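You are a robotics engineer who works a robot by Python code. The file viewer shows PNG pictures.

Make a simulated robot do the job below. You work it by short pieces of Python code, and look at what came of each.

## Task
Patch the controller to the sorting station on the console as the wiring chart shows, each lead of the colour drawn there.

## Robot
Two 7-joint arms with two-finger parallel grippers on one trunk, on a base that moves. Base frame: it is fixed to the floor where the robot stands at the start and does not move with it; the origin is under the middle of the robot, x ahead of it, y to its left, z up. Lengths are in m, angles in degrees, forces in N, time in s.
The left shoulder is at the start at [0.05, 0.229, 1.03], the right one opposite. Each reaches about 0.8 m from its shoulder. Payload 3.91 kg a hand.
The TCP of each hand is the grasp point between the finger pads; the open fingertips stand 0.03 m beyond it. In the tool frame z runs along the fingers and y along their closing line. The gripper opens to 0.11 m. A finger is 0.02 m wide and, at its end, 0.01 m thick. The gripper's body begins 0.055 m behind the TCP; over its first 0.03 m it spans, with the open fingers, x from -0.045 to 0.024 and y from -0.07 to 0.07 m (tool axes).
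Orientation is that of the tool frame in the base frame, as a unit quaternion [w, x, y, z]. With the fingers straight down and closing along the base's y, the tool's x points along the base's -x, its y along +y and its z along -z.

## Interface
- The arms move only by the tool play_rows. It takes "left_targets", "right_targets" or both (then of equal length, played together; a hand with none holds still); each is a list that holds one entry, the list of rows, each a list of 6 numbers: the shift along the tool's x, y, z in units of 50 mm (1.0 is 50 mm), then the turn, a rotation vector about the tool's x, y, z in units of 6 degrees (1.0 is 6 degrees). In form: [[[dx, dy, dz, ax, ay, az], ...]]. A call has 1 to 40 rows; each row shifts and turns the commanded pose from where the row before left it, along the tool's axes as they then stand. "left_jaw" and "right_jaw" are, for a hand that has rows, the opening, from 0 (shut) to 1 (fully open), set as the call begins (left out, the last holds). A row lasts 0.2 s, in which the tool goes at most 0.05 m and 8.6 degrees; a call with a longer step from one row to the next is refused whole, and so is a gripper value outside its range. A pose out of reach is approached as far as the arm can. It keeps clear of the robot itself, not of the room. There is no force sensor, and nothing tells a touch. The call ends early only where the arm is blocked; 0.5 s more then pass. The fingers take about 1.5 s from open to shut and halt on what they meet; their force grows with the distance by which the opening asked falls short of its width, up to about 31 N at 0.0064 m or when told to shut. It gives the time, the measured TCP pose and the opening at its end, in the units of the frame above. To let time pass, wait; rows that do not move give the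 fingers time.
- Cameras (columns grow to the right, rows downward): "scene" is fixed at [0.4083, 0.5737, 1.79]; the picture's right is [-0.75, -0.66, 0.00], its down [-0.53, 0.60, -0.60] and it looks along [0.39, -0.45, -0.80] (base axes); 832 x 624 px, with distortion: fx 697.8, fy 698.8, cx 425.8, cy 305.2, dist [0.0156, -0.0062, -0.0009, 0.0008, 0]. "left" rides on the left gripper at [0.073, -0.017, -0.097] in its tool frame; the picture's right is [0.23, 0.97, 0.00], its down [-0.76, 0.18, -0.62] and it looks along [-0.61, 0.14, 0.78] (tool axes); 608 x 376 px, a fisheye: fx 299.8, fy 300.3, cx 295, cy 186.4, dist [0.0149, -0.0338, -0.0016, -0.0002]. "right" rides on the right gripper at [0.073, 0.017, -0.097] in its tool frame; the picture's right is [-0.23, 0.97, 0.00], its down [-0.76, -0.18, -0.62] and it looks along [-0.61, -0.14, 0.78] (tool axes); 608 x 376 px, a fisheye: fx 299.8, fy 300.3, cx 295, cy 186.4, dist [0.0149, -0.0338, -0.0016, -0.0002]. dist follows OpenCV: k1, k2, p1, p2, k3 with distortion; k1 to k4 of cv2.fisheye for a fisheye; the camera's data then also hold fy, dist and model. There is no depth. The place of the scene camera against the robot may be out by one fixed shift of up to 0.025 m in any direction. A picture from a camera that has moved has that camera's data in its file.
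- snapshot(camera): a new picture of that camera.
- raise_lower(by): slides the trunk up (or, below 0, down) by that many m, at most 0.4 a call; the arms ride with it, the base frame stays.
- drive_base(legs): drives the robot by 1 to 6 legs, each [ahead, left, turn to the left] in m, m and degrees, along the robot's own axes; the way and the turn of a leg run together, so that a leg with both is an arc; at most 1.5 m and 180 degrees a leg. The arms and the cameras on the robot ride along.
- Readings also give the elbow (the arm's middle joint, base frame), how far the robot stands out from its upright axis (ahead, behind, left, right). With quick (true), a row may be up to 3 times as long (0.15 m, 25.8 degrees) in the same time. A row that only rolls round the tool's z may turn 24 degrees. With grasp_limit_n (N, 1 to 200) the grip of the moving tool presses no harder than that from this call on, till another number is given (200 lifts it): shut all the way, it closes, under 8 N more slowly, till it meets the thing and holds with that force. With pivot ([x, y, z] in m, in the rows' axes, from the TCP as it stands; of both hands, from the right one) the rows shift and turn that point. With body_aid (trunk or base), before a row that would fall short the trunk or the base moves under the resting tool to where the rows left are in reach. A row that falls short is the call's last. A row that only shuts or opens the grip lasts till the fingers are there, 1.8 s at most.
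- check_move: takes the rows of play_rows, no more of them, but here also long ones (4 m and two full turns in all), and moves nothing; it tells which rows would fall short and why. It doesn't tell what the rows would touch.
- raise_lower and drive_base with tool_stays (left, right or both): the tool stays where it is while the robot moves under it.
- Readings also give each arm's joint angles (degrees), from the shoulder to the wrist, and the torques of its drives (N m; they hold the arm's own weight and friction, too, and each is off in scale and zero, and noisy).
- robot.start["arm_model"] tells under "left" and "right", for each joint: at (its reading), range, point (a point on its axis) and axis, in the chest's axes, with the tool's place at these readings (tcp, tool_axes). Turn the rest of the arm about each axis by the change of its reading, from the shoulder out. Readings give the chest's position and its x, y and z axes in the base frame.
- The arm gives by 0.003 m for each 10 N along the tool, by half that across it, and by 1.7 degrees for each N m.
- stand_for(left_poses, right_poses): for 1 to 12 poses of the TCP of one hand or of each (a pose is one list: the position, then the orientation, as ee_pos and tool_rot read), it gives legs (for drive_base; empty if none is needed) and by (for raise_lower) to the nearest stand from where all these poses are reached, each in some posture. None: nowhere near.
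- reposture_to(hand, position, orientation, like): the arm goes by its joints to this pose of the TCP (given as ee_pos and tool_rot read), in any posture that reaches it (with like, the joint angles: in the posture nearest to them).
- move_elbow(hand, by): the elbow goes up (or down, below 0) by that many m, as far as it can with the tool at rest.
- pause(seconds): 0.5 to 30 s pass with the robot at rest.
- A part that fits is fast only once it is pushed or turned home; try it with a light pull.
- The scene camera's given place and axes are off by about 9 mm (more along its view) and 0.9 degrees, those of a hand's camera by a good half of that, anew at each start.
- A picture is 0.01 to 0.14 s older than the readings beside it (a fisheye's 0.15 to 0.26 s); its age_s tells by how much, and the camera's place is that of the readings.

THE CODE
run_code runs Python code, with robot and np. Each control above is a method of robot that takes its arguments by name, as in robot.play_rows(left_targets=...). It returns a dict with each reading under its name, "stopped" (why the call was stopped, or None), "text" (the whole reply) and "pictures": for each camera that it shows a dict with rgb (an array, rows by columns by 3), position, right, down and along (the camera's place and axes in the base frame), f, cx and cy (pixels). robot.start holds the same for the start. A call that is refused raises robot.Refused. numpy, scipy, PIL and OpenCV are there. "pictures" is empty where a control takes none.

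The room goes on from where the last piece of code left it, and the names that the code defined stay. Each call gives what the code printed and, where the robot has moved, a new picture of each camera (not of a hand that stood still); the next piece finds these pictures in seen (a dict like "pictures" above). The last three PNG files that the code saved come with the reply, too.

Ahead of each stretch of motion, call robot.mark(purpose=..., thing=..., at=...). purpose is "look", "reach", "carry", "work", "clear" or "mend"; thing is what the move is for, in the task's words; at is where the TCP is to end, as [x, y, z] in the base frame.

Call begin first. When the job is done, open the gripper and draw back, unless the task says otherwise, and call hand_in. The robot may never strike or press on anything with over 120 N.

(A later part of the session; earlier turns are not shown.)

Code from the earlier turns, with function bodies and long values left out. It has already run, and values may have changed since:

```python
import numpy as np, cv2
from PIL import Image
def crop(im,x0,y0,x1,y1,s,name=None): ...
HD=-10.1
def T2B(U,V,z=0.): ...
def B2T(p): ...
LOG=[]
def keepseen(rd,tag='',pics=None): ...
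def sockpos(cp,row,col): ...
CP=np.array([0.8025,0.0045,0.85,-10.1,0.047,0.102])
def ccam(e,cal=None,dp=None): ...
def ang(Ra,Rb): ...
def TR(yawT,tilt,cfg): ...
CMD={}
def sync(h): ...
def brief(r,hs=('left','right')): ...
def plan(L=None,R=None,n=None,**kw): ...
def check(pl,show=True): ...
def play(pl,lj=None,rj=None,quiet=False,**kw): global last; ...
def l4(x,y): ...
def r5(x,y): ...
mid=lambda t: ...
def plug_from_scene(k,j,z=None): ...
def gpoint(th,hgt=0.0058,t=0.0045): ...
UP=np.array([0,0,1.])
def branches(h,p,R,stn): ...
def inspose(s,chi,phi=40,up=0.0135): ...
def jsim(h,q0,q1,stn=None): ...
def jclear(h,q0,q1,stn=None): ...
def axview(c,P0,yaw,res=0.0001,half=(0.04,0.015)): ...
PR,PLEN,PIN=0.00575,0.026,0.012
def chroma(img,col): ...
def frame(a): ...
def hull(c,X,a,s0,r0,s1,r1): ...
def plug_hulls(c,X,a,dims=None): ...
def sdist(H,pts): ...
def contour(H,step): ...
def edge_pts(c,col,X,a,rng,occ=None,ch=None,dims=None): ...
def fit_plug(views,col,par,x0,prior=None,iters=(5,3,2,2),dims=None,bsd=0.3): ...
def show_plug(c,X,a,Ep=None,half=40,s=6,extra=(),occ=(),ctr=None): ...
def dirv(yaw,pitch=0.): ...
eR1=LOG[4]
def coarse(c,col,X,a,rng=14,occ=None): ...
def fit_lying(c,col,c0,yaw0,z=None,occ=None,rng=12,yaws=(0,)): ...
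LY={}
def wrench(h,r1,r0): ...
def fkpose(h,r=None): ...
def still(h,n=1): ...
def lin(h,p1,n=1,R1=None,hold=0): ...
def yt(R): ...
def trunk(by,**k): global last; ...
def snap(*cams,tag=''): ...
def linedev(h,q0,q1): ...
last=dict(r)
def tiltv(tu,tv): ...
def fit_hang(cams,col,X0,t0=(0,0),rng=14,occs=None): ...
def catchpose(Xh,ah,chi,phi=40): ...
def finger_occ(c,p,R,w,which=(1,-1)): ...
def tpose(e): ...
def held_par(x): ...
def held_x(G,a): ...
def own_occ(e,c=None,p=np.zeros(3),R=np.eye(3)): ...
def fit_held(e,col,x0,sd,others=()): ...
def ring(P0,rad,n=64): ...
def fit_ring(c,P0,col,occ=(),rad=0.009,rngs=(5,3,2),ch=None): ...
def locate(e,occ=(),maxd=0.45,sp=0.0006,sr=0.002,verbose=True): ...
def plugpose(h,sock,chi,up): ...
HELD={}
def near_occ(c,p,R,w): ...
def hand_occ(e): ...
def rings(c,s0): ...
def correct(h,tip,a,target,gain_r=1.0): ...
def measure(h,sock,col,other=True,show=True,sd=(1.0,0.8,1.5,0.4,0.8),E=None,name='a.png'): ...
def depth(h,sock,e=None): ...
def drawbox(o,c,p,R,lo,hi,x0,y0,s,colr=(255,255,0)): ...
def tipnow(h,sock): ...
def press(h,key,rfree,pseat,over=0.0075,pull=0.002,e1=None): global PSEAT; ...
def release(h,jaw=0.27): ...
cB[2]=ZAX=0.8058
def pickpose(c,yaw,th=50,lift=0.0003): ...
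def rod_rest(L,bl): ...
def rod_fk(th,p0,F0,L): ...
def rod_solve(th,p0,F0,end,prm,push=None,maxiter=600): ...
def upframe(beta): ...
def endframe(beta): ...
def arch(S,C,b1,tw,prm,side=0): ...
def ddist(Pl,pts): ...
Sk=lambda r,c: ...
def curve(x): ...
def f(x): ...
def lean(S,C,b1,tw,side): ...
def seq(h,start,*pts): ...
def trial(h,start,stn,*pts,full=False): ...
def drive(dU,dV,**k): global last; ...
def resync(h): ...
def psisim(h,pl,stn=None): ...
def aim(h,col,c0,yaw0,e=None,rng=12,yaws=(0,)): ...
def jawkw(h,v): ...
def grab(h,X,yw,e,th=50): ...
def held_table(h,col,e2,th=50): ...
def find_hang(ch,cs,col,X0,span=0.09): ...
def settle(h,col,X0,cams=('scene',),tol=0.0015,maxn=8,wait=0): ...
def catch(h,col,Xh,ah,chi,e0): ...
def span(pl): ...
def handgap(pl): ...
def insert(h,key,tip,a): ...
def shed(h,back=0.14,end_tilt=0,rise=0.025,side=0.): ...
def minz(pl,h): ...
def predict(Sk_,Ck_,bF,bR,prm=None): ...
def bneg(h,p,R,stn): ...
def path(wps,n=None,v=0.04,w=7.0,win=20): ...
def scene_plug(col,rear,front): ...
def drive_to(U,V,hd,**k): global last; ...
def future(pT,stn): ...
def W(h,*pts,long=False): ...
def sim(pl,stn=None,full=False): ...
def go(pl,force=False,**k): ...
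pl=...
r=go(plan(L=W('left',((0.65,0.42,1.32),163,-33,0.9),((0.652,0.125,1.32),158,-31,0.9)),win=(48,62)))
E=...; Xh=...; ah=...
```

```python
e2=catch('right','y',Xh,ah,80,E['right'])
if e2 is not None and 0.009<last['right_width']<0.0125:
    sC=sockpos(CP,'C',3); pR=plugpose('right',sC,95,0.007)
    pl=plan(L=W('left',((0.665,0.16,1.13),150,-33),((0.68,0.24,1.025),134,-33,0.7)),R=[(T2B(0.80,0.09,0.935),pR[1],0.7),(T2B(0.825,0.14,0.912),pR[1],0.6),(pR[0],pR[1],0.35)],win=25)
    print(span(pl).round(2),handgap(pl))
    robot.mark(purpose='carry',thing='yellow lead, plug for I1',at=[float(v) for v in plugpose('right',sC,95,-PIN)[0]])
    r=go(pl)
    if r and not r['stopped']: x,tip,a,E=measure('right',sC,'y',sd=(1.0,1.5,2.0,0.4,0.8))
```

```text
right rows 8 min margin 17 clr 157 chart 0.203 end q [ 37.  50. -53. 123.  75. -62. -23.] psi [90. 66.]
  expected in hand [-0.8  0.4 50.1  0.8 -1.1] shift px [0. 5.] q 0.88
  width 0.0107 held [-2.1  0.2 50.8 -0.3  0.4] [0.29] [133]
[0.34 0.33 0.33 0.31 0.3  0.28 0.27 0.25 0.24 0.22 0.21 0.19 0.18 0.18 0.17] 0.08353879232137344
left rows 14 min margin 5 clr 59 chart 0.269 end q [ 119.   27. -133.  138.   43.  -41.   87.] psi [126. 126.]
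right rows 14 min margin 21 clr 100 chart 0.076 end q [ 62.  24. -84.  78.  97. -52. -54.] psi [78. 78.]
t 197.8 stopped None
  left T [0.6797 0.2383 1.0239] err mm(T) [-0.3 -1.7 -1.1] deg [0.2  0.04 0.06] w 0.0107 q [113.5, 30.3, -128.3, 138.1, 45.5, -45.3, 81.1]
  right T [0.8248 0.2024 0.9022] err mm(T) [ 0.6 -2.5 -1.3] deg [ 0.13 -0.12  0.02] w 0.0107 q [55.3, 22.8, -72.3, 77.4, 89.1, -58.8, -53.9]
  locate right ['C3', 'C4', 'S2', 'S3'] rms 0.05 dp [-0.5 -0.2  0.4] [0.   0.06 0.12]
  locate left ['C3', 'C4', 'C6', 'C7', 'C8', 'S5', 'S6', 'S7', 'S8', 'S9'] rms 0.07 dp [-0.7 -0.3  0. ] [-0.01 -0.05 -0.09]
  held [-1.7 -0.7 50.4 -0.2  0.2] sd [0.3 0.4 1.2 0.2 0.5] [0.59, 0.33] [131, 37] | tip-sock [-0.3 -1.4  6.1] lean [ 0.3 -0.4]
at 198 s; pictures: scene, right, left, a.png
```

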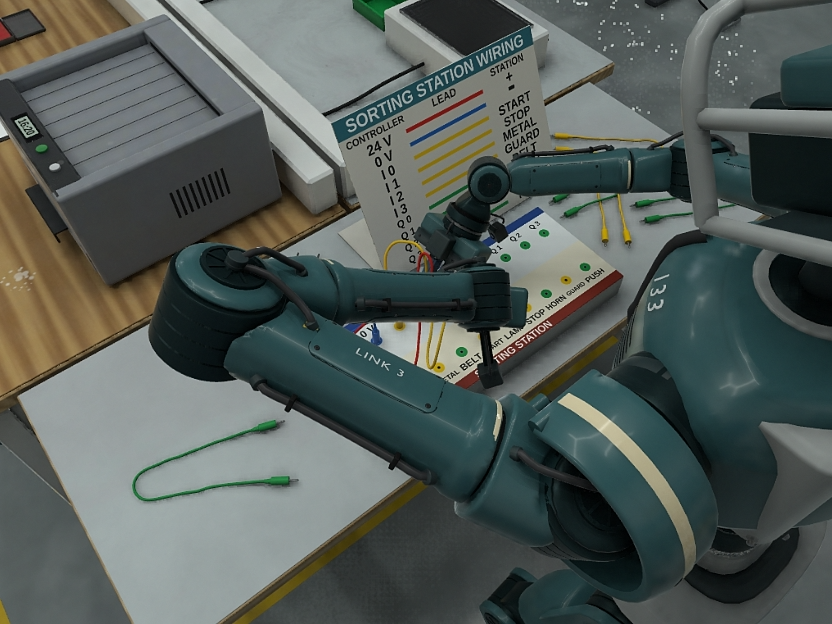

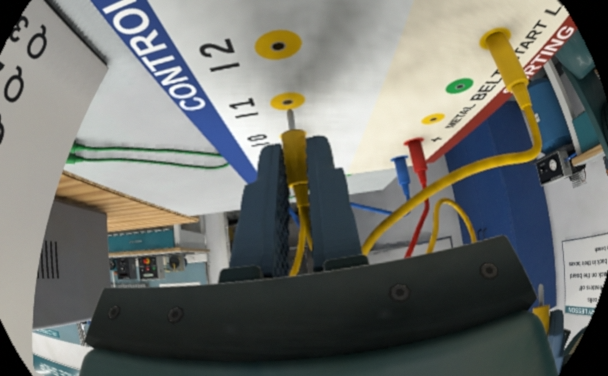

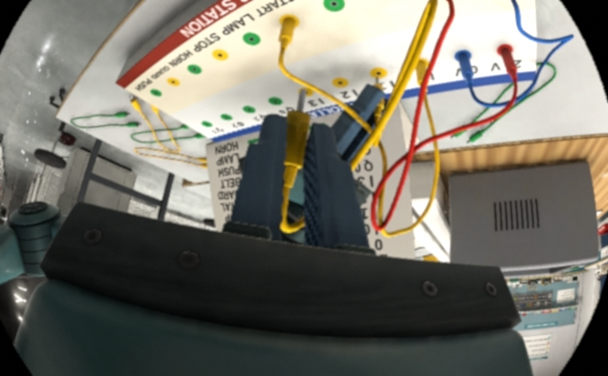

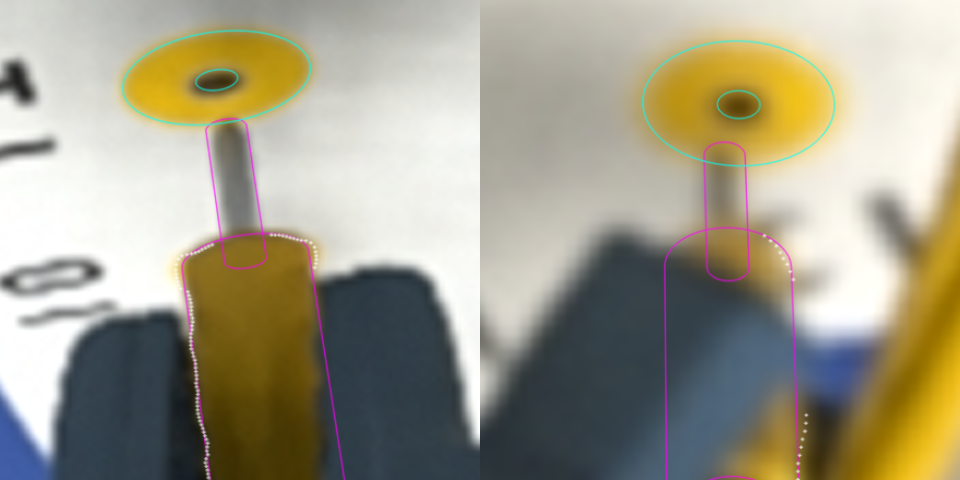

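```python
HELD['right']=x
print(insert('right',('C',3),tip,a))
```

```text
entered: tip [ 0.1  0.1 -3.7] F [-0.   1.   4.6]
  pressed: face [0.1 0.3 0.8] F [-1.4 -1.1 14.6] give 6.8
  pulled: face [0.2 0.1 0.1] F [ 0.4  1.4 -0.4] give -1.6
True
at 201 s; pictures: scene, right, b.png
```

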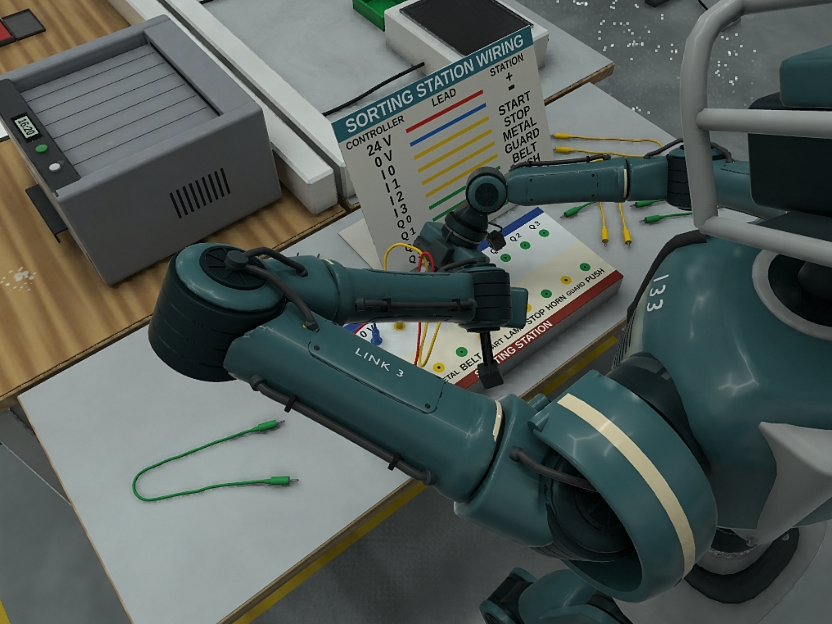

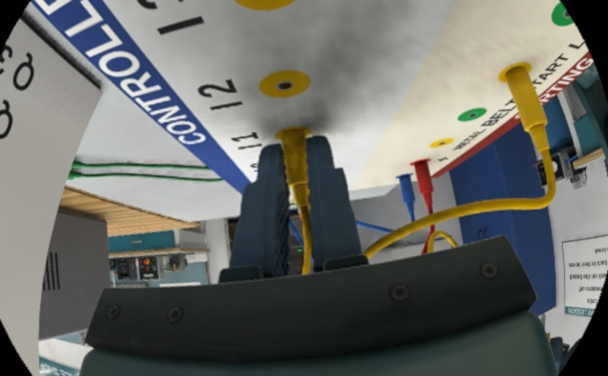

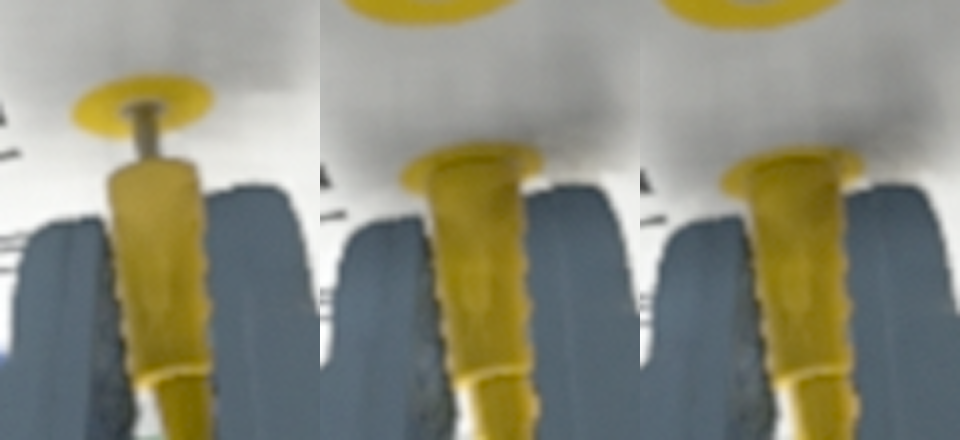

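```python
release('right'); w_=shed('right',back=0.21,rise=0.05,side=0.025)
robot.mark(purpose='clear',thing='yellow plug in I1',at=[float(v) for v in w_[-1][0]]); print(B2T(w_[-1][0]))
sS=sockpos(CP,'S',6); pL=plugpose('left',sS,-20,0.006)
pl=plan(R=w_,L=[(T2B(0.67,0.17,1.05),TR(145,-38,'up'),0.35),(T2B(0.68,0.085,1.02),TR(155,-44,'up'),0.7),(pL[0]+0.025*UP+T2B(-0.005,0.0),pL[1],0.7),(pL[0],pL[1],0.3)],win=12); print(minz(pl,'right'),handgap(pl))
r=go(pl)
if r and not r['stopped']: x,tip,a,E=measure('left',sS,'y',other=False,sd=(0.7,0.3,0.7,0.3,0.6))
```

```text
[ 0.873  -0.0649  0.9436]
0.8546930470913022 0.06605224223451513
left rows 16 min margin 5 clr 62 chart 0.207 end q [  66.    1. -114.  106.   11.  -84.  103.] psi [120.  84.]
right rows 16 min margin 23 clr 81 chart 0.042 end q [ 62.  40. -65.  78.  68. -91. -61.] psi [66. 72.]
t 205.1 stopped None
  left T [0.699  0.0881 0.9011] err mm(T) [-0.1 -2.3  0.3] deg [-0.03  0.27 -0.33] w 0.0107 q [79.7, -7.4, -125.7, 105.3, 20.5, -78.7, 118.6]
  right T [ 0.8727 -0.0666  0.9447] err mm(T) [-0.3 -1.7  1.1] deg [ 0.34 -0.12 -0.17] w 0.0299 q [72.0, 42.0, -82.2, 78.5, 78.0, -82.9, -58.2]
  locate left ['C5', 'S2', 'S3', 'S5', 'S6', 'S7', 'S8', 'S9'] rms 0.12 dp [ 0.4 -0.9 -0.9] [ 0.03 -0.15 -0.03]
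  held [-1.1 -5.3 41.7  0.2 -0.7] sd [0.2 0.3 0.7 0.1 0.4] [0.34] [127] | tip-sock [-0.4 -3.   6.1] lean [-0.2 -0.2]
at 205 s; pictures: scene, right, left, a.png
```

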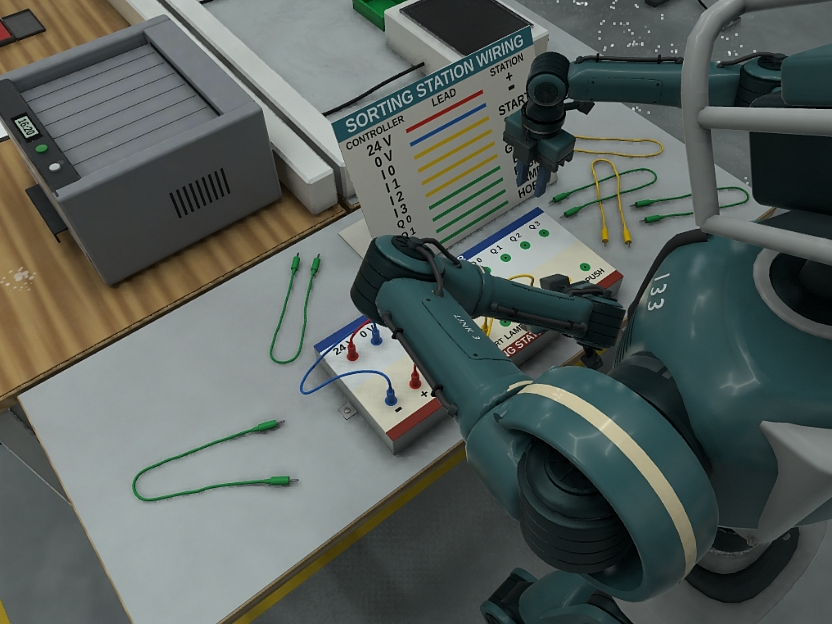

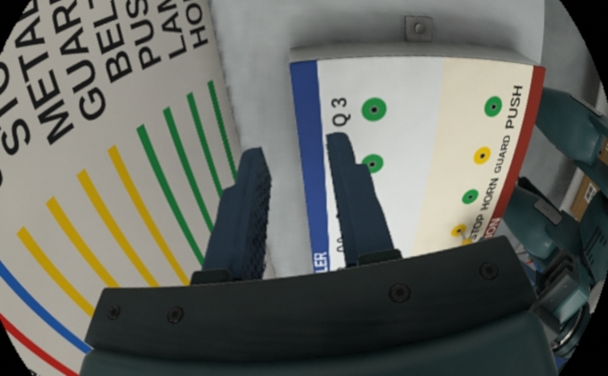

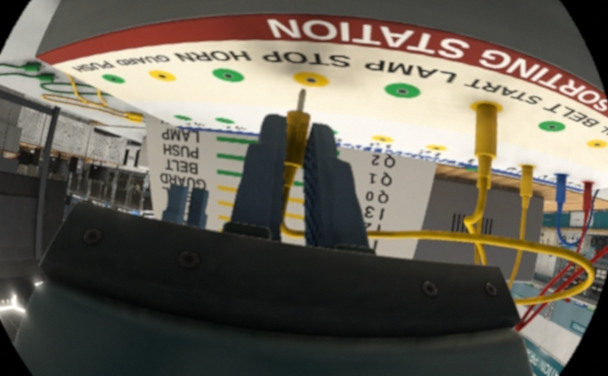

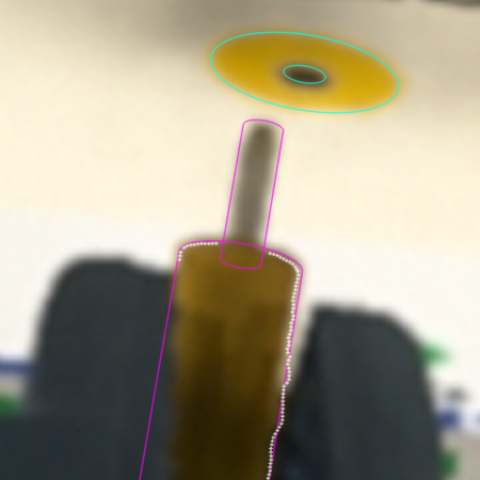

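```python
HELD['left']=x
print(insert('left',('S',6),tip,a))
```

```text
entered: tip [-0.7  0.2 -3.9] F [-0.4 -2.1  4.1]
  pressed: face [-0.5  0.2  0.5] F [ 0.7 -2.3 17.2] give 7.2
  pulled: face [-0.3  0.2  0.4] F [ 1.2 -6.2 -2.9] give -1.1
True
at 208 s; pictures: scene, left, b.png
```

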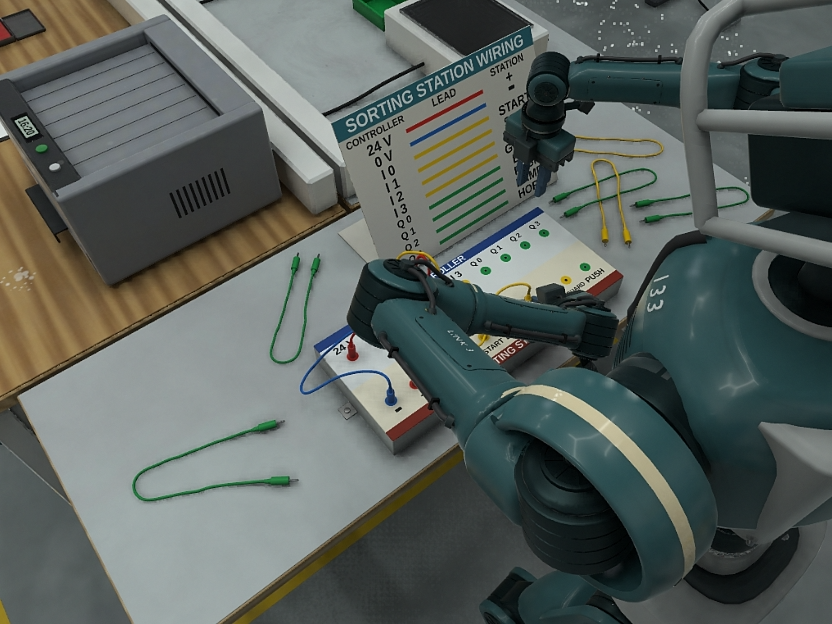

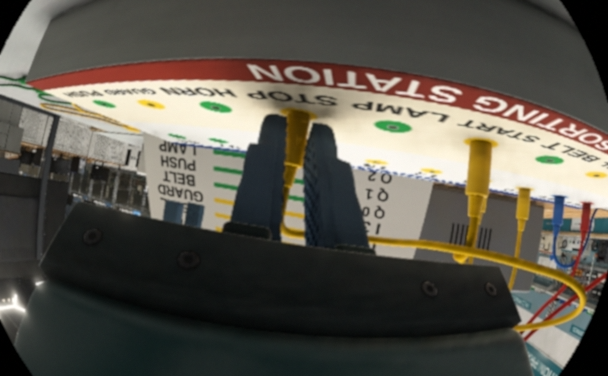

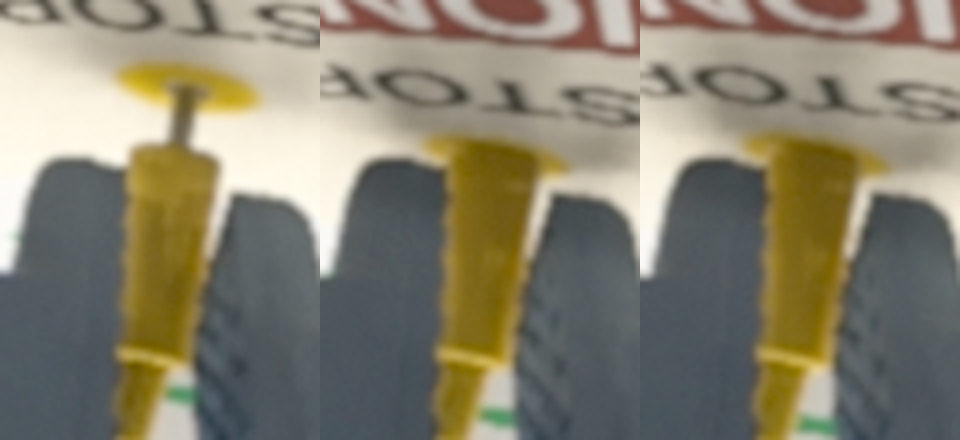

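```python
robot.mark(purpose='clear',thing='yellow plug in STOP',at=[float(v) for v in T2B(0.645,0.10,0.975)])
release('left'); p,R=CMD['left']
w0=[(p-0.03*R[:,2]+0.005*UP,R,0.6)]
r=go(plan(L=w0+seq('left',w0[0][:2],((0.65,0.10,0.985),140,-38,0.8))),lj=0.28)
eS=snap('scene')['scene']; cs=ccam(LOG[0])
def ly(k,j): 
    X,yw,info=fit_lying(ccam(eR1),k[0],np.r_[LY[(k,j)][0][:2],ZAX],LY[(k,j)][1],rng=8); return X,yw
YR1=[ly('yR1',0),ly('yR1',1)]
for j in(0,1): print(B2T(YR1[j][0]),YR1[j][1]-HD,[(th,[bneg('right',*pickpose(*YR1[j],th),(0.336,V,0,1.25)) for V in(0.19,0.15,0.11)]) for th in(50,45)])
HELD['left']=np.array([-1.,0,50,0.15,0])
print([ (chi,[bneg('left',*plugpose('left',sockpos(CP,'S',2),chi,0),(0.336,V,0,1.25)) for V in(0.19,0.15,0.11)]) for chi in(0,-15,-30)])
```

```text
left rows 8 min margin 19 clr 50 chart 0.199 end q [  80.    7. -106.  124.   33.  -77.   87.] psi [96. 90.]
t 210.4 stopped None
  left T [0.6499 0.0986 0.986 ] err mm(T) [-0.1 -1.4  1. ] deg [ 0.14 -0.07 -0.16] w 0.0306 q [91.7, 2.5, -114.7, 123.8, 36.4, -69.1, 97.9]
[ 0.7688 -0.1748  0.8058] 134.09114047699546 [(50, [-1, -1, 2]), (45, [-1, 9, 21])]
[ 0.74   -0.2033  0.8058] 140.20033467449622 [(50, [-1, -1, 14]), (45, [-1, 18, 26])]
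[(0, [20, 17, 14]), (-15, [18, 15, 14]), (-30, [18, 16, 15])]
at 210 s; pictures: scene, left
```

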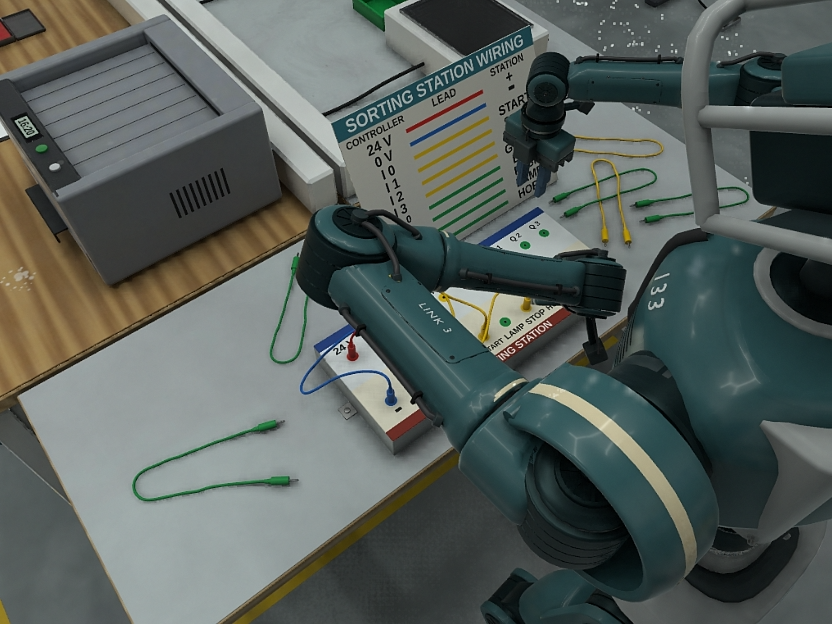

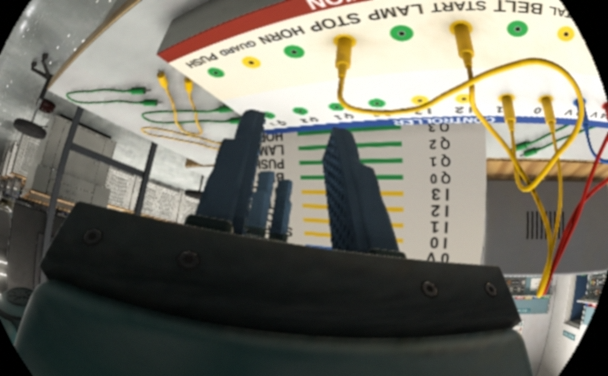

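```python
STR=(0.336,0.10,0,1.25); pg,Rg=pickpose(*YR1[1]); yw_=YR1[1][1]-HD
st0=(CMD['right'][0]+T2B(0,-0.09),CMD['right'][1])
trial('right',st0,STR,((0.80,-0.21,0.94),200,15),(B2T(pg)+[0,0,0.045],yw_,50),(B2T(pg),yw_,50))
for hp in((0.77,-0.09,1.32),(0.75,-0.08,1.32)):
  for tl in(-30,-38):
    print(hp,tl,end=' '); trial('right',(pg,Rg),STR,(B2T(pg)+[0,0,0.03],yw_,48),((0.80,-0.27,1.03),175,20),((0.80,-0.26,1.2),230,-15),((0.79,-0.22,1.32),268,tl),(hp,272,tl))
print(branches('left',*catchpose(T2B(0.76,-0.03,0.96),-UP,-45),STR)); print(branches('left',T2B(0.675,0.05,1.0),TR(135,-40,'up'),STR))
print(branches('right',*plugpose('right',sockpos(CP,'C',4),95,0),STR))
for pt in(((0.68,0.20,1.03),134,-33),((0.67,0.15,1.02),150,-36),((0.66,0.10,1.02),170,-36)): print(branches('left',T2B(*pt[0]),TR(pt[1],pt[2],'up'),STR))
predict(('S',2),('C',4),-43.5-131+30,185)
```

```text
right rows 24 min margin 17 clr 80 chart 0.041 end q [  64.   33. -112.   32.  138.  -96.   29.] psi [114. 120.]
(0.77, -0.09, 1.32) -30 right rows 28 min margin 17 clr 80 chart 0.071 end q [ 133.   51. -106.   91.  140.  -87.  -49.] psi [120.  96.]
(0.77, -0.09, 1.32) -38 right rows 29 min margin 17 clr 80 chart 0.071 end q [ 126.   55. -100.   92.  141.  -85.  -49.] psi [120.  90.]
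(0.75, -0.08, 1.32) -30 right rows 28 min margin 17 clr 80 chart 0.071 end q [ 134.   52. -106.   96.  141.  -86.  -45.] psi [120.  96.]
(0.75, -0.08, 1.32) -38 right rows 29 min margin 17 clr 80 chart 0.071 end q [ 128.   56. -100.   97.  142.  -83.  -46.] psi [120.  90.]
[  97    3 -119  106 -139   47  -94] m25 psi114 | [ 65  11 -89 106  34 -68  54] m33 psi72
[  75   22 -100  129 -149   71 -108] m14 psi84 | [ 17   6 -52 129  10 -94  15] m14 psi18
[ 67  16 -92  71 -77  46 126] m39 psi84 | [ 67  16 -92  71 103 -46 -54] m39 psi84
[  19   30  -30  142 -139  101 -167] m2 psi36 | [  11   14  -21  142   32 -111   -1] m2 psi18
[  25   24  -51  142 -161  103 -142] m2 psi36 | [   9    8  -38  142    5 -108   14] m2 psi12
[  72   15  -95  134 -145  105  -78] m10 psi78 | [  72   15  -95  134   35 -105  102] m10 psi78
  span -44 d1 -101 d2 49 tip [0.88  0.324 0.919] lean left 0.148 Urange 0.724 0.887
at 210 s; pictures: none, as the robot has not moved
```

```python
robot.mark(purpose='reach',thing='yellow lead for I2',at=[float(v) for v in pg])
r=drive_to(0.336,0.10,0)
if not r['stopped']:
    pl=plan(R=W('right',((0.82,-0.19,0.945),235,5),((0.78,-0.22,0.92),175,25),(B2T(pg)+[0,0,0.045],yw_,50,0.9)),L=W('left',((0.675,0.06,1.0),135,-40)),w=8,v=0.045)
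    r=go(pl,rj=0.28,lj=0.45)
    if r and not r['stopped']: X,yw,e=aim('right','y',*YR1[1],rng=20)
```

```text
chest T [0.3364 0.0988 1.2464] heading 0.4 None {'left': array([0.651, 0.007, 0.985]), 'right': array([ 0.873, -0.157,  0.943])}
left rows 21 min margin 13 clr 64 chart 0.254 end q [  91.   19. -114.  131.   33.  -62.   86.] psi [102. 102.]
right rows 21 min margin 21 clr 91 chart 0.041 end q [  73.   41. -116.   49.  139.  -93.   36.] psi [ 84. 120.]
t 216.7 stopped None
  left T [0.6747 0.0608 1.0004] err mm(T) [-0.3  0.8  0.4] deg [ 0.04  0.01 -0.04] w 0.0495 q [96.0, 16.6, -118.2, 130.7, 32.0, -59.4, 91.3]
  right T [ 0.7576 -0.2174  0.8726] err mm(T) [ 0.8 -0.2  1. ] deg [-0.11 -0.   -0.14] w 0.0306 q [55.0, 42.3, -73.4, 49.4, 110.2, -104.0, 43.8]
  plug at [ 0.7373 -0.2011  0.8058] yaw 139.7 moved mm [-2.7  2.2  0. ] [0.11] [162] q 0.95
at 217 s; pictures: scene, right, left, a.png
```

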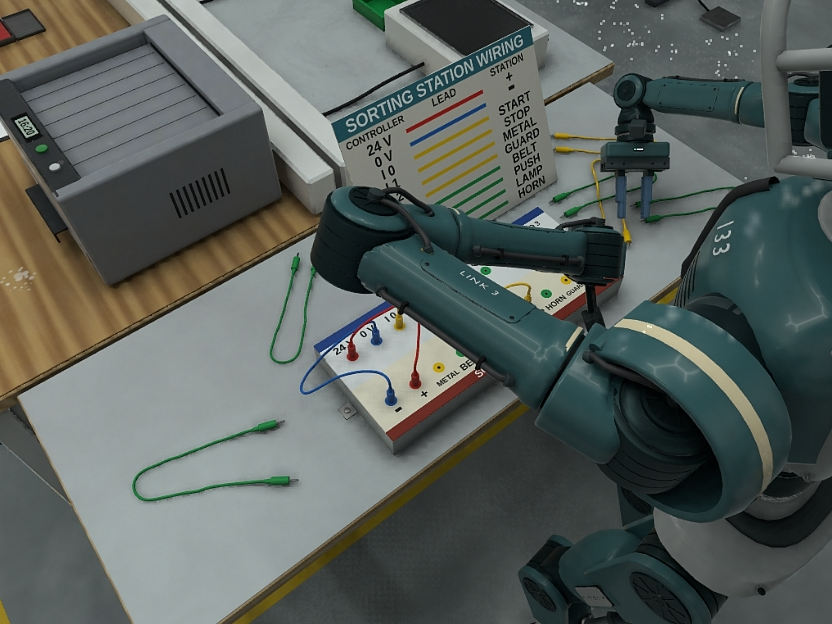

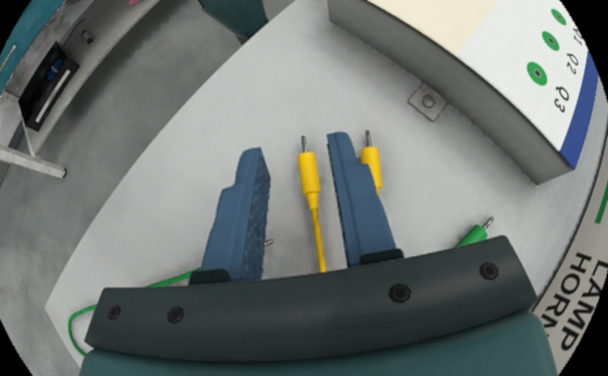

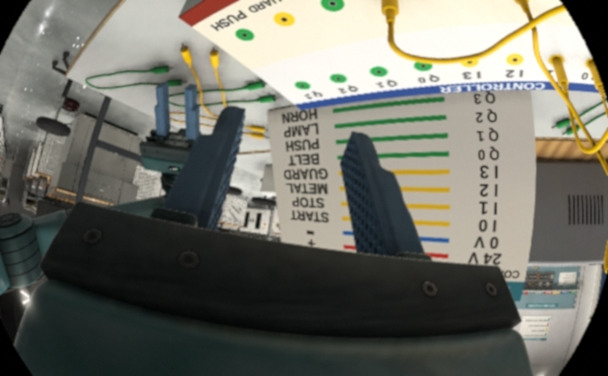

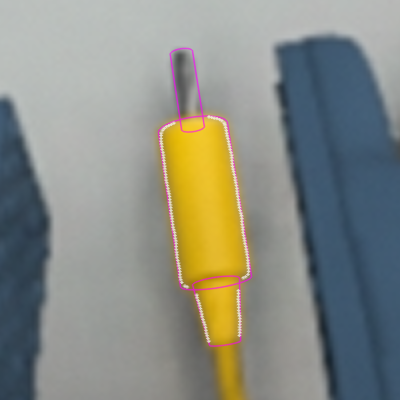

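```python
e2=grab('right',X,yw,e); held_table('right','y',e2)
p0=B2T(CMD['right'][0])
robot.mark(purpose='carry',thing='yellow lead for I2',at=[float(v) for v in T2B(0.79,-0.11,1.32)])
if 0.009<last['right_width']<0.0125:
    r=go(plan(R=W('right',(p0+[0,0,0.03],yw-HD,48,0.5),((0.80,-0.26,1.0),170,22,0.9),((0.82,-0.27,1.18),225,-12),((0.81,-0.27,1.32),268,-30,0.7)),win=30,w=8))
```

```text
down: give 1.2 F [0.6 0.2 2.9] None
  width 0.0104 q [52.4, 36.1, -73.7, 37.9, 107.8, -101.9, 37.0]
  held [-0.2 -5.9 49.7 -0.1  0.4] [0.41] [125]
right rows 27 min margin 13 clr 81 chart 0.073 end q [ 143.   54. -132.   65.  145. -100.  -77.] psi [ 90. 102.]
t 225.0 stopped None
  right T [ 0.8111 -0.2696  1.3206] err mm(T) [1.1 0.4 0.6] deg [-0.09 -0.02 -0.09] w 0.0104 q [109.6, 57.6, -72.7, 65.4, 118.2, -115.1, -62.7]
at 225 s; pictures: scene, right, a.png
```

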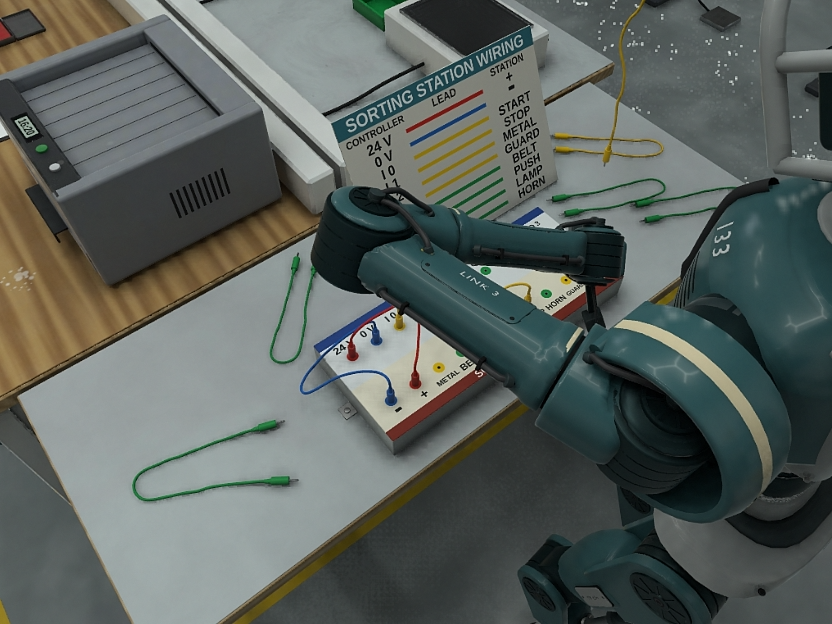

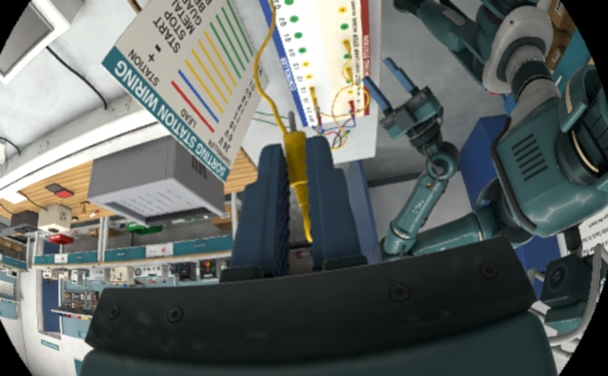

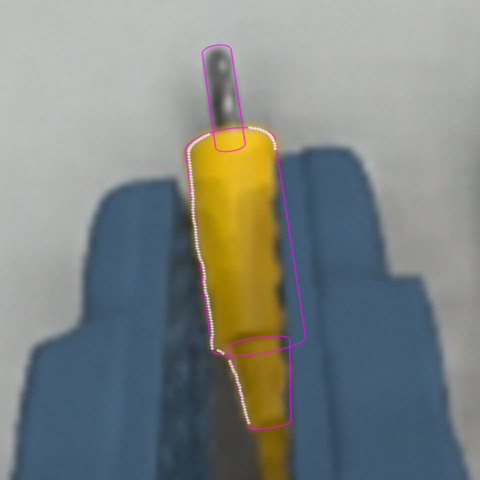

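```python
r=go(plan(R=W('right',((0.775,-0.11,1.32),272,-33,0.7)),win=(48,62)))
if r and not r['stopped']:
    Xh,ah,E=settle('left','y',T2B(0.78,-0.05,0.955),wait=3,tol=0.002)
    Image.fromarray(E['left']['c']['rgb']).save('b.png')
```

```text
right rows 17 min margin 2 clr 166 chart 0.288 end q [ 129.   54. -101.   90.  139.  -90.  -50.] psi [72. 90.]
t 230.1 stopped None
  right T [ 0.7761 -0.1079  1.3207] err mm(T) [1.1 2.1 0.7] deg [ 0.11  0.05 -0.01] w 0.0105 q [106.8, 52.9, -69.5, 89.4, 126.6, -99.7, -40.2]
   [ 0.7693 -0.054   0.9499] [-1.7 -5.3] [0.14, 0.13] [104, 43] q 0.82 0.86
   [ 0.7672 -0.05    0.9506] [ 0.1 -6.1] [0.12, 0.13] [111, 42] q 0.81 0.87
   [ 0.7672 -0.0501  0.9506] [-0.7 -5.3] [0.12, 0.14] [111, 43] q 0.81 0.87
at 235 s; pictures: scene, right, a.png, b.png
```

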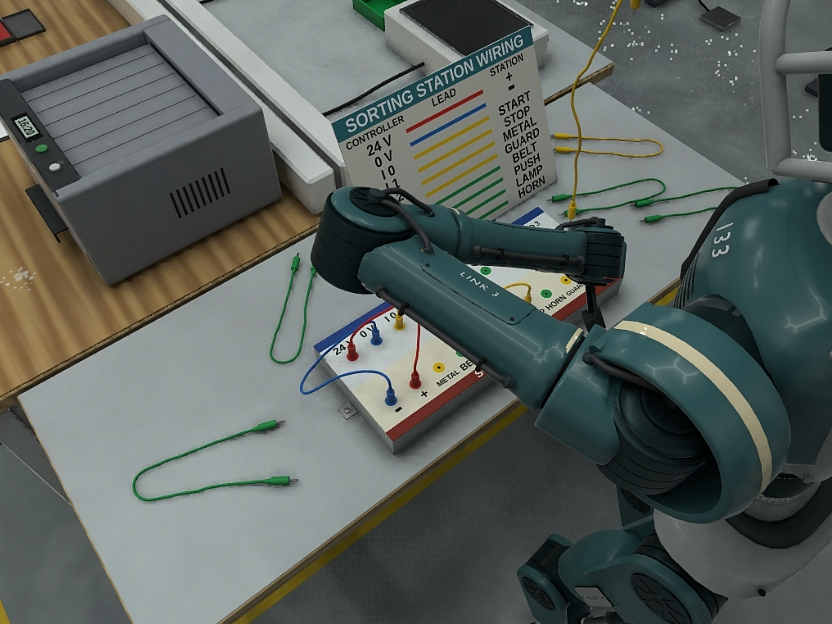

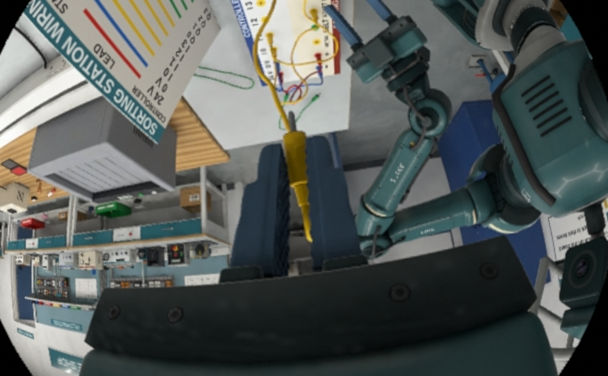

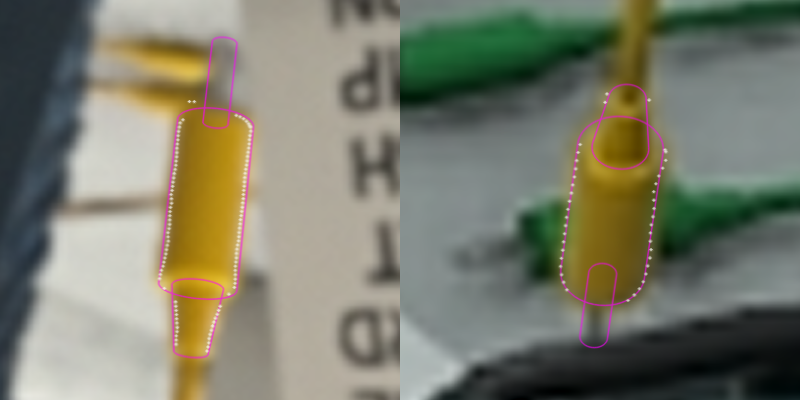

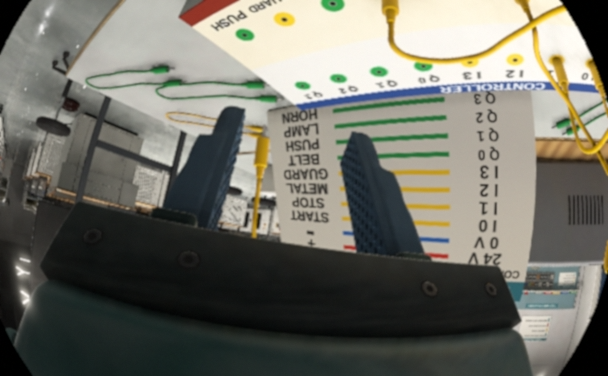

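```python
eTop=keepseen(last,'top',{'right':seen['right']})['right']; eLs=E['left']
e2=catch('left','y',Xh,ah,-45,E['left'])
eL210=[e for e in LOG if e['cam']=='left' and e['tag']=='hang'][-1]
a=crop(eTop['c']['rgb'],250,0,370,130,7); Image.fromarray(a).save('b.png')
```

```text
left rows 8 min margin 13 clr 85 chart 0.167 end q [  91.    1. -116.  102.   39.  -49.   83.] psi [108. 108.]
  expected in hand [-0.5  0.4 50.1  0.6 -2.7] shift px [-2.  1.] q 0.93
  width 0.0106 held [-0.6  0.3 50.1  0.3  0.3] [0.32] [141]
at 239 s; pictures: scene, left, a.png, b.png
```

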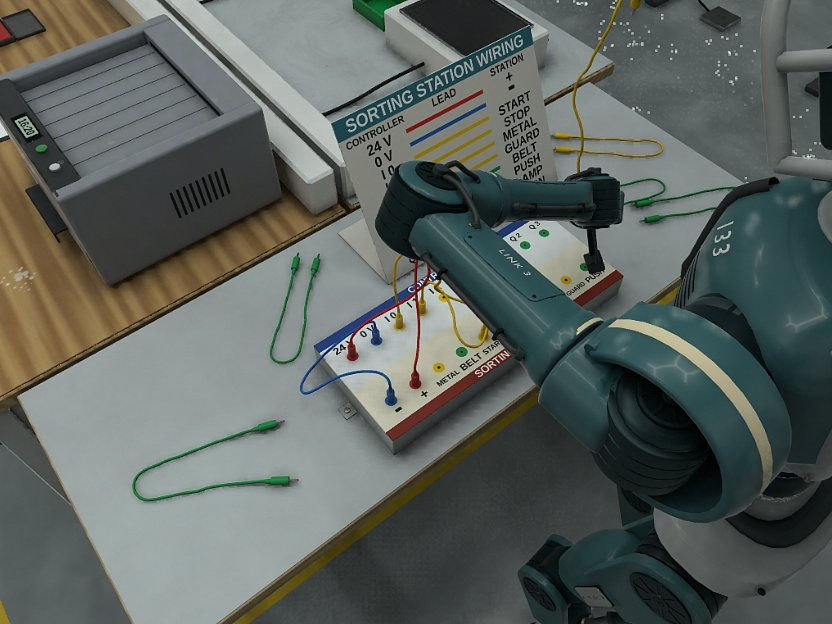

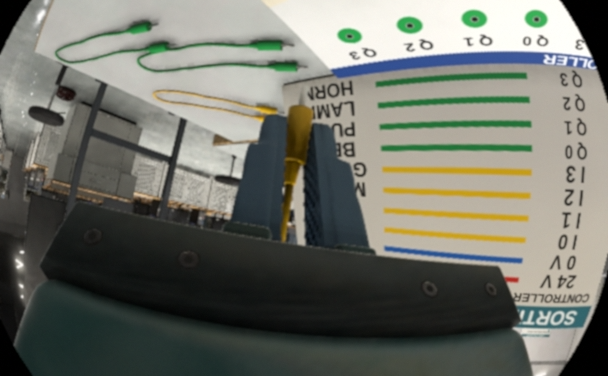

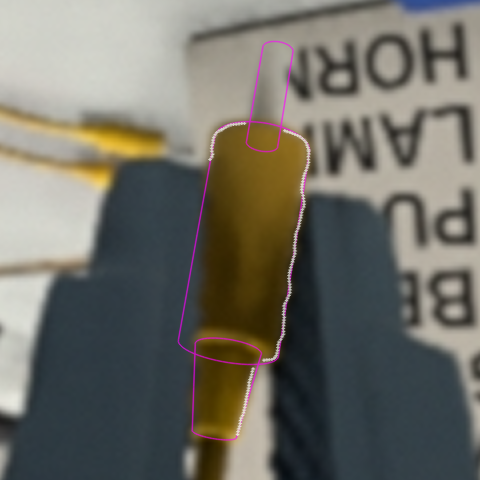

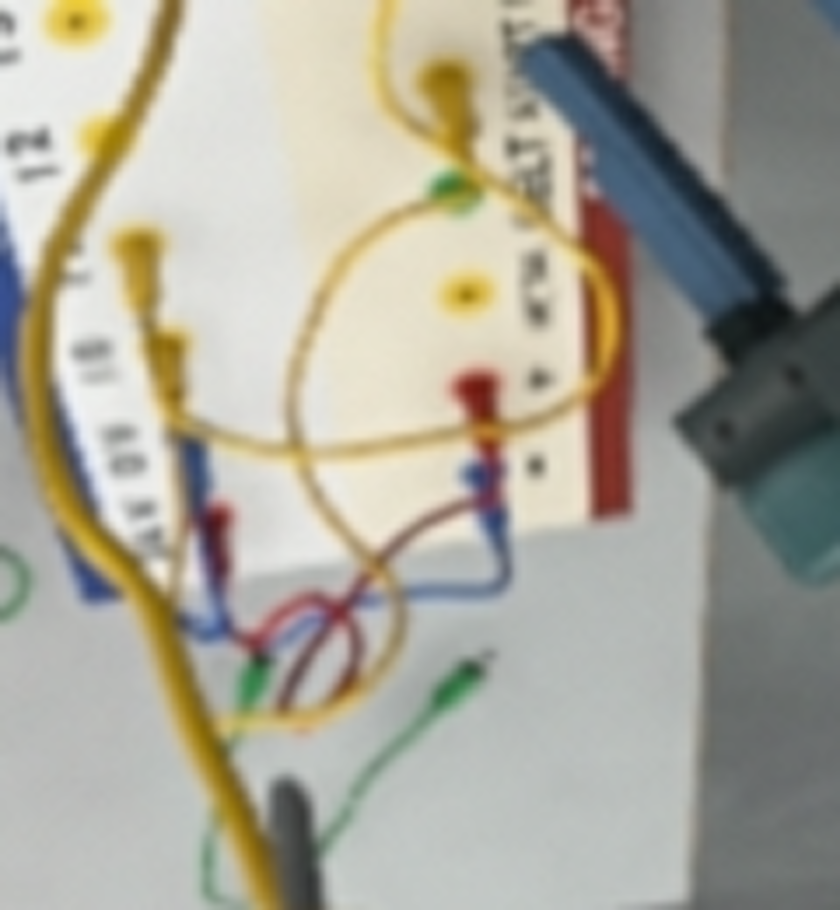

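```python
sC=sockpos(CP,'C',4); pR=plugpose('right',sC,95,0.007)
robot.mark(purpose='carry',thing='yellow lead, plug for I2',at=[float(v) for v in plugpose('right',sC,95,-PIN)[0]])
r=drive_to(0.30,0.175,0)
pl=plan(L=W('left',((0.67,0.09,1.03),145,-36,0.8),((0.655,0.18,1.05),152,-34,0.8),((0.67,0.27,1.04),155,-34,0.5)),R=W('right',((0.80,-0.02,1.12),273,-36))[-1:]+[(T2B(0.825,0.02,0.96),pR[1],0.9),(T2B(0.825,0.09,0.912),pR[1],0.7),(pR[0],pR[1],0.4)],win=25)
print(span(pl).round(2),handgap(pl))
if handgap(pl)>0.05:
    r=go(pl)
    if r and not r['stopped']: x,tip,a,E=measure('right',sC,'y',other=True,sd=(0.7,0.4,0.8,0.3,0.6))
```

```text
chest T [0.3009 0.1732 1.2485] heading 0.5 None {'left': array([0.719, 0.036, 0.972]), 'right': array([ 0.739, -0.034,  1.321])}
[0.35 0.34 0.31 0.27 0.23 0.2  0.18 0.17 0.17 0.18 0.19 0.21 0.22 0.22 0.22 0.22 0.22 0.22 0.22 0.21 0.21] 0.11996550028696759
left rows 20 min margin 4 clr 85 chart 0.202 end q [ 106.   41. -119.  140.   47.  -63.   87.] psi [108. 108.]
right rows 20 min margin 15 clr 99 chart 0.075 end q [ 63.  24. -81.  68. 104. -56. -65.] psi [72. 78.]
t 245.5 stopped None
  left T [0.6672 0.2696 1.0394] err mm(T) [-2.8 -0.4 -0.6] deg [ 0.3  -0.2  -0.22] w 0.0106 q [107.4, 40.2, -120.1, 140.1, 47.1, -62.0, 87.9]
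  right T [0.8242 0.1513 0.9041] err mm(T) [ 0.1 -1.  -0.9] deg [-0.14 -0.05 -0.14] w 0.0105 q [65.6, 24.8, -86.4, 68.4, 109.0, -53.1, -66.2]
  locate right ['C4', 'C5', 'S2', 'S3', 'S5'] rms 0.04 dp [-0.7  0.8 -0.1] [0.05 0.03 0.09]
  locate left ['C4', 'C5', 'C6', 'C7', 'S5', 'S7', 'S8'] rms 0.12 dp [ 0.7  0.1 -0.1] [-0.03 -0.   -0.04]
  held [ 0.8 -6.2 49.1 -0.   0.3] sd [0.2 0.3 0.8 0.1 0.4] [0.43, 0.73] [127, 54] | tip-sock [-0.7 -0.3  4.8] lean [ 0.1 -0.7]
at 246 s; pictures: scene, right, left, a.png
```

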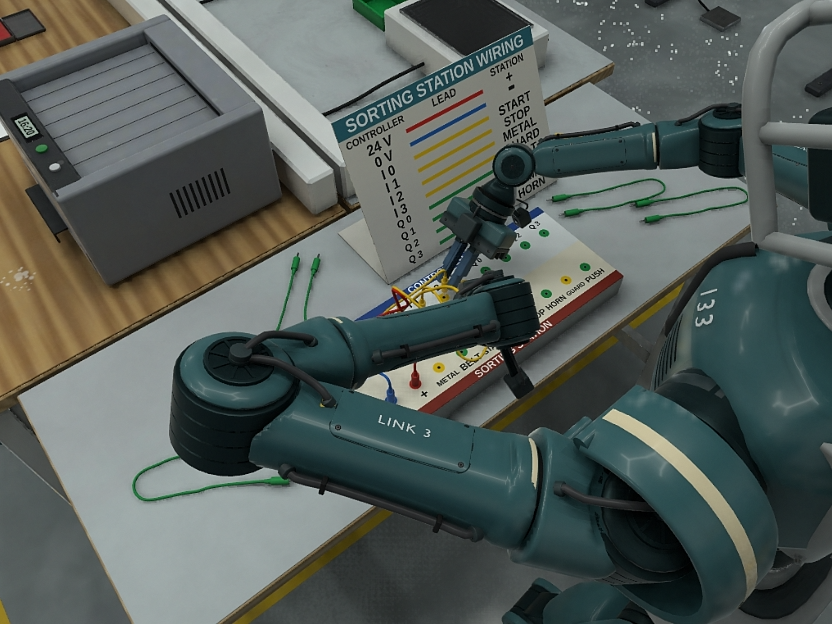

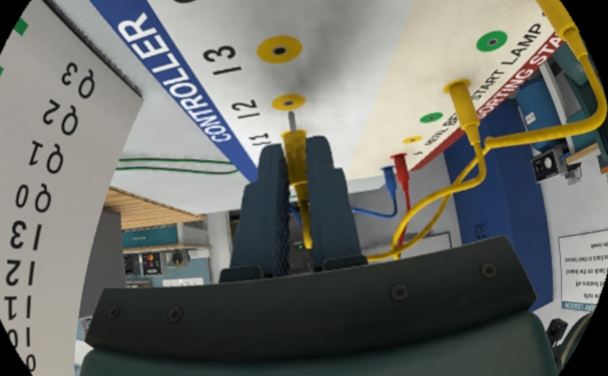

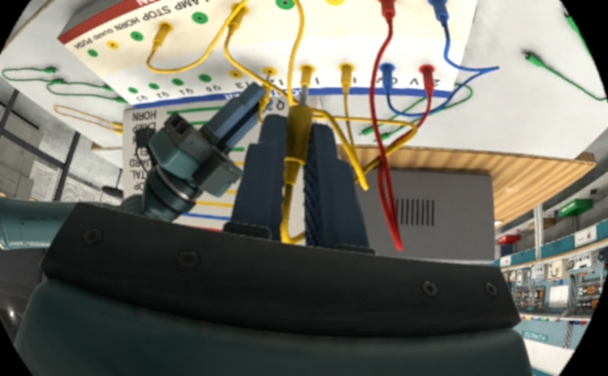

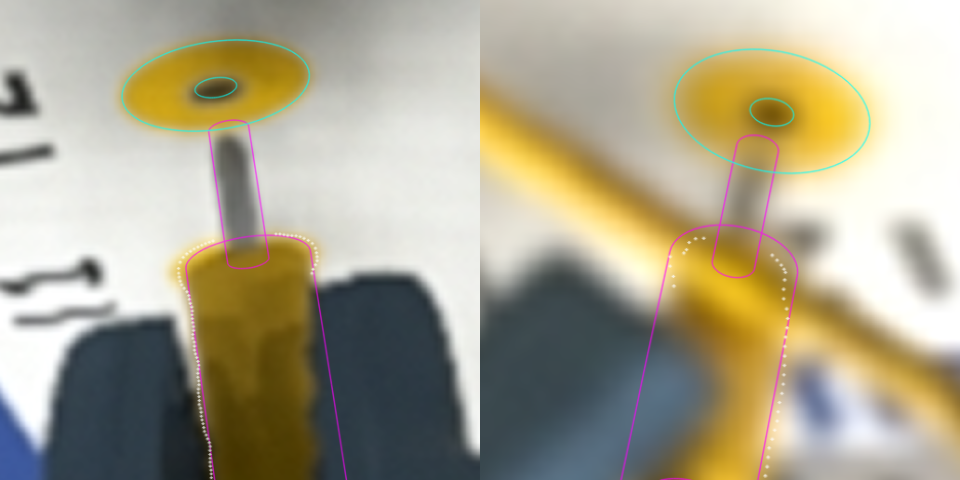

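```python
import inspect
import os
E=snap('scene','left','right',tag='now')
Image.fromarray(E['scene']['c']['rgb']).resize((1248,936)).save('a.png')
Image.fromarray(np.vstack([E['left']['c']['rgb'],E['right']['c']['rgb']])).resize((912,1128)).save('b.png')
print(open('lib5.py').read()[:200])
for h in CMD: print(h,B2T(CMD[h][0]),yt(CMD[h][1]),last[h+'_joint angles'])
```

```text
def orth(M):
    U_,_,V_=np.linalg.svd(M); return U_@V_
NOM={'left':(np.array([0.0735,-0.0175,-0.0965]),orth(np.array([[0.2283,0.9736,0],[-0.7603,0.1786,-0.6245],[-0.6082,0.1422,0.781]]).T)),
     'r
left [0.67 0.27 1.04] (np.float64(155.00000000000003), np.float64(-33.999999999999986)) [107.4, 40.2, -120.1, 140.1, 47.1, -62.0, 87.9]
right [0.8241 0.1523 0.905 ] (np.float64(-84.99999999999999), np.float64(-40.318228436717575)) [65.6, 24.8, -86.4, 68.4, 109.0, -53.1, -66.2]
at 246 s; pictures: a.png, b.png
```

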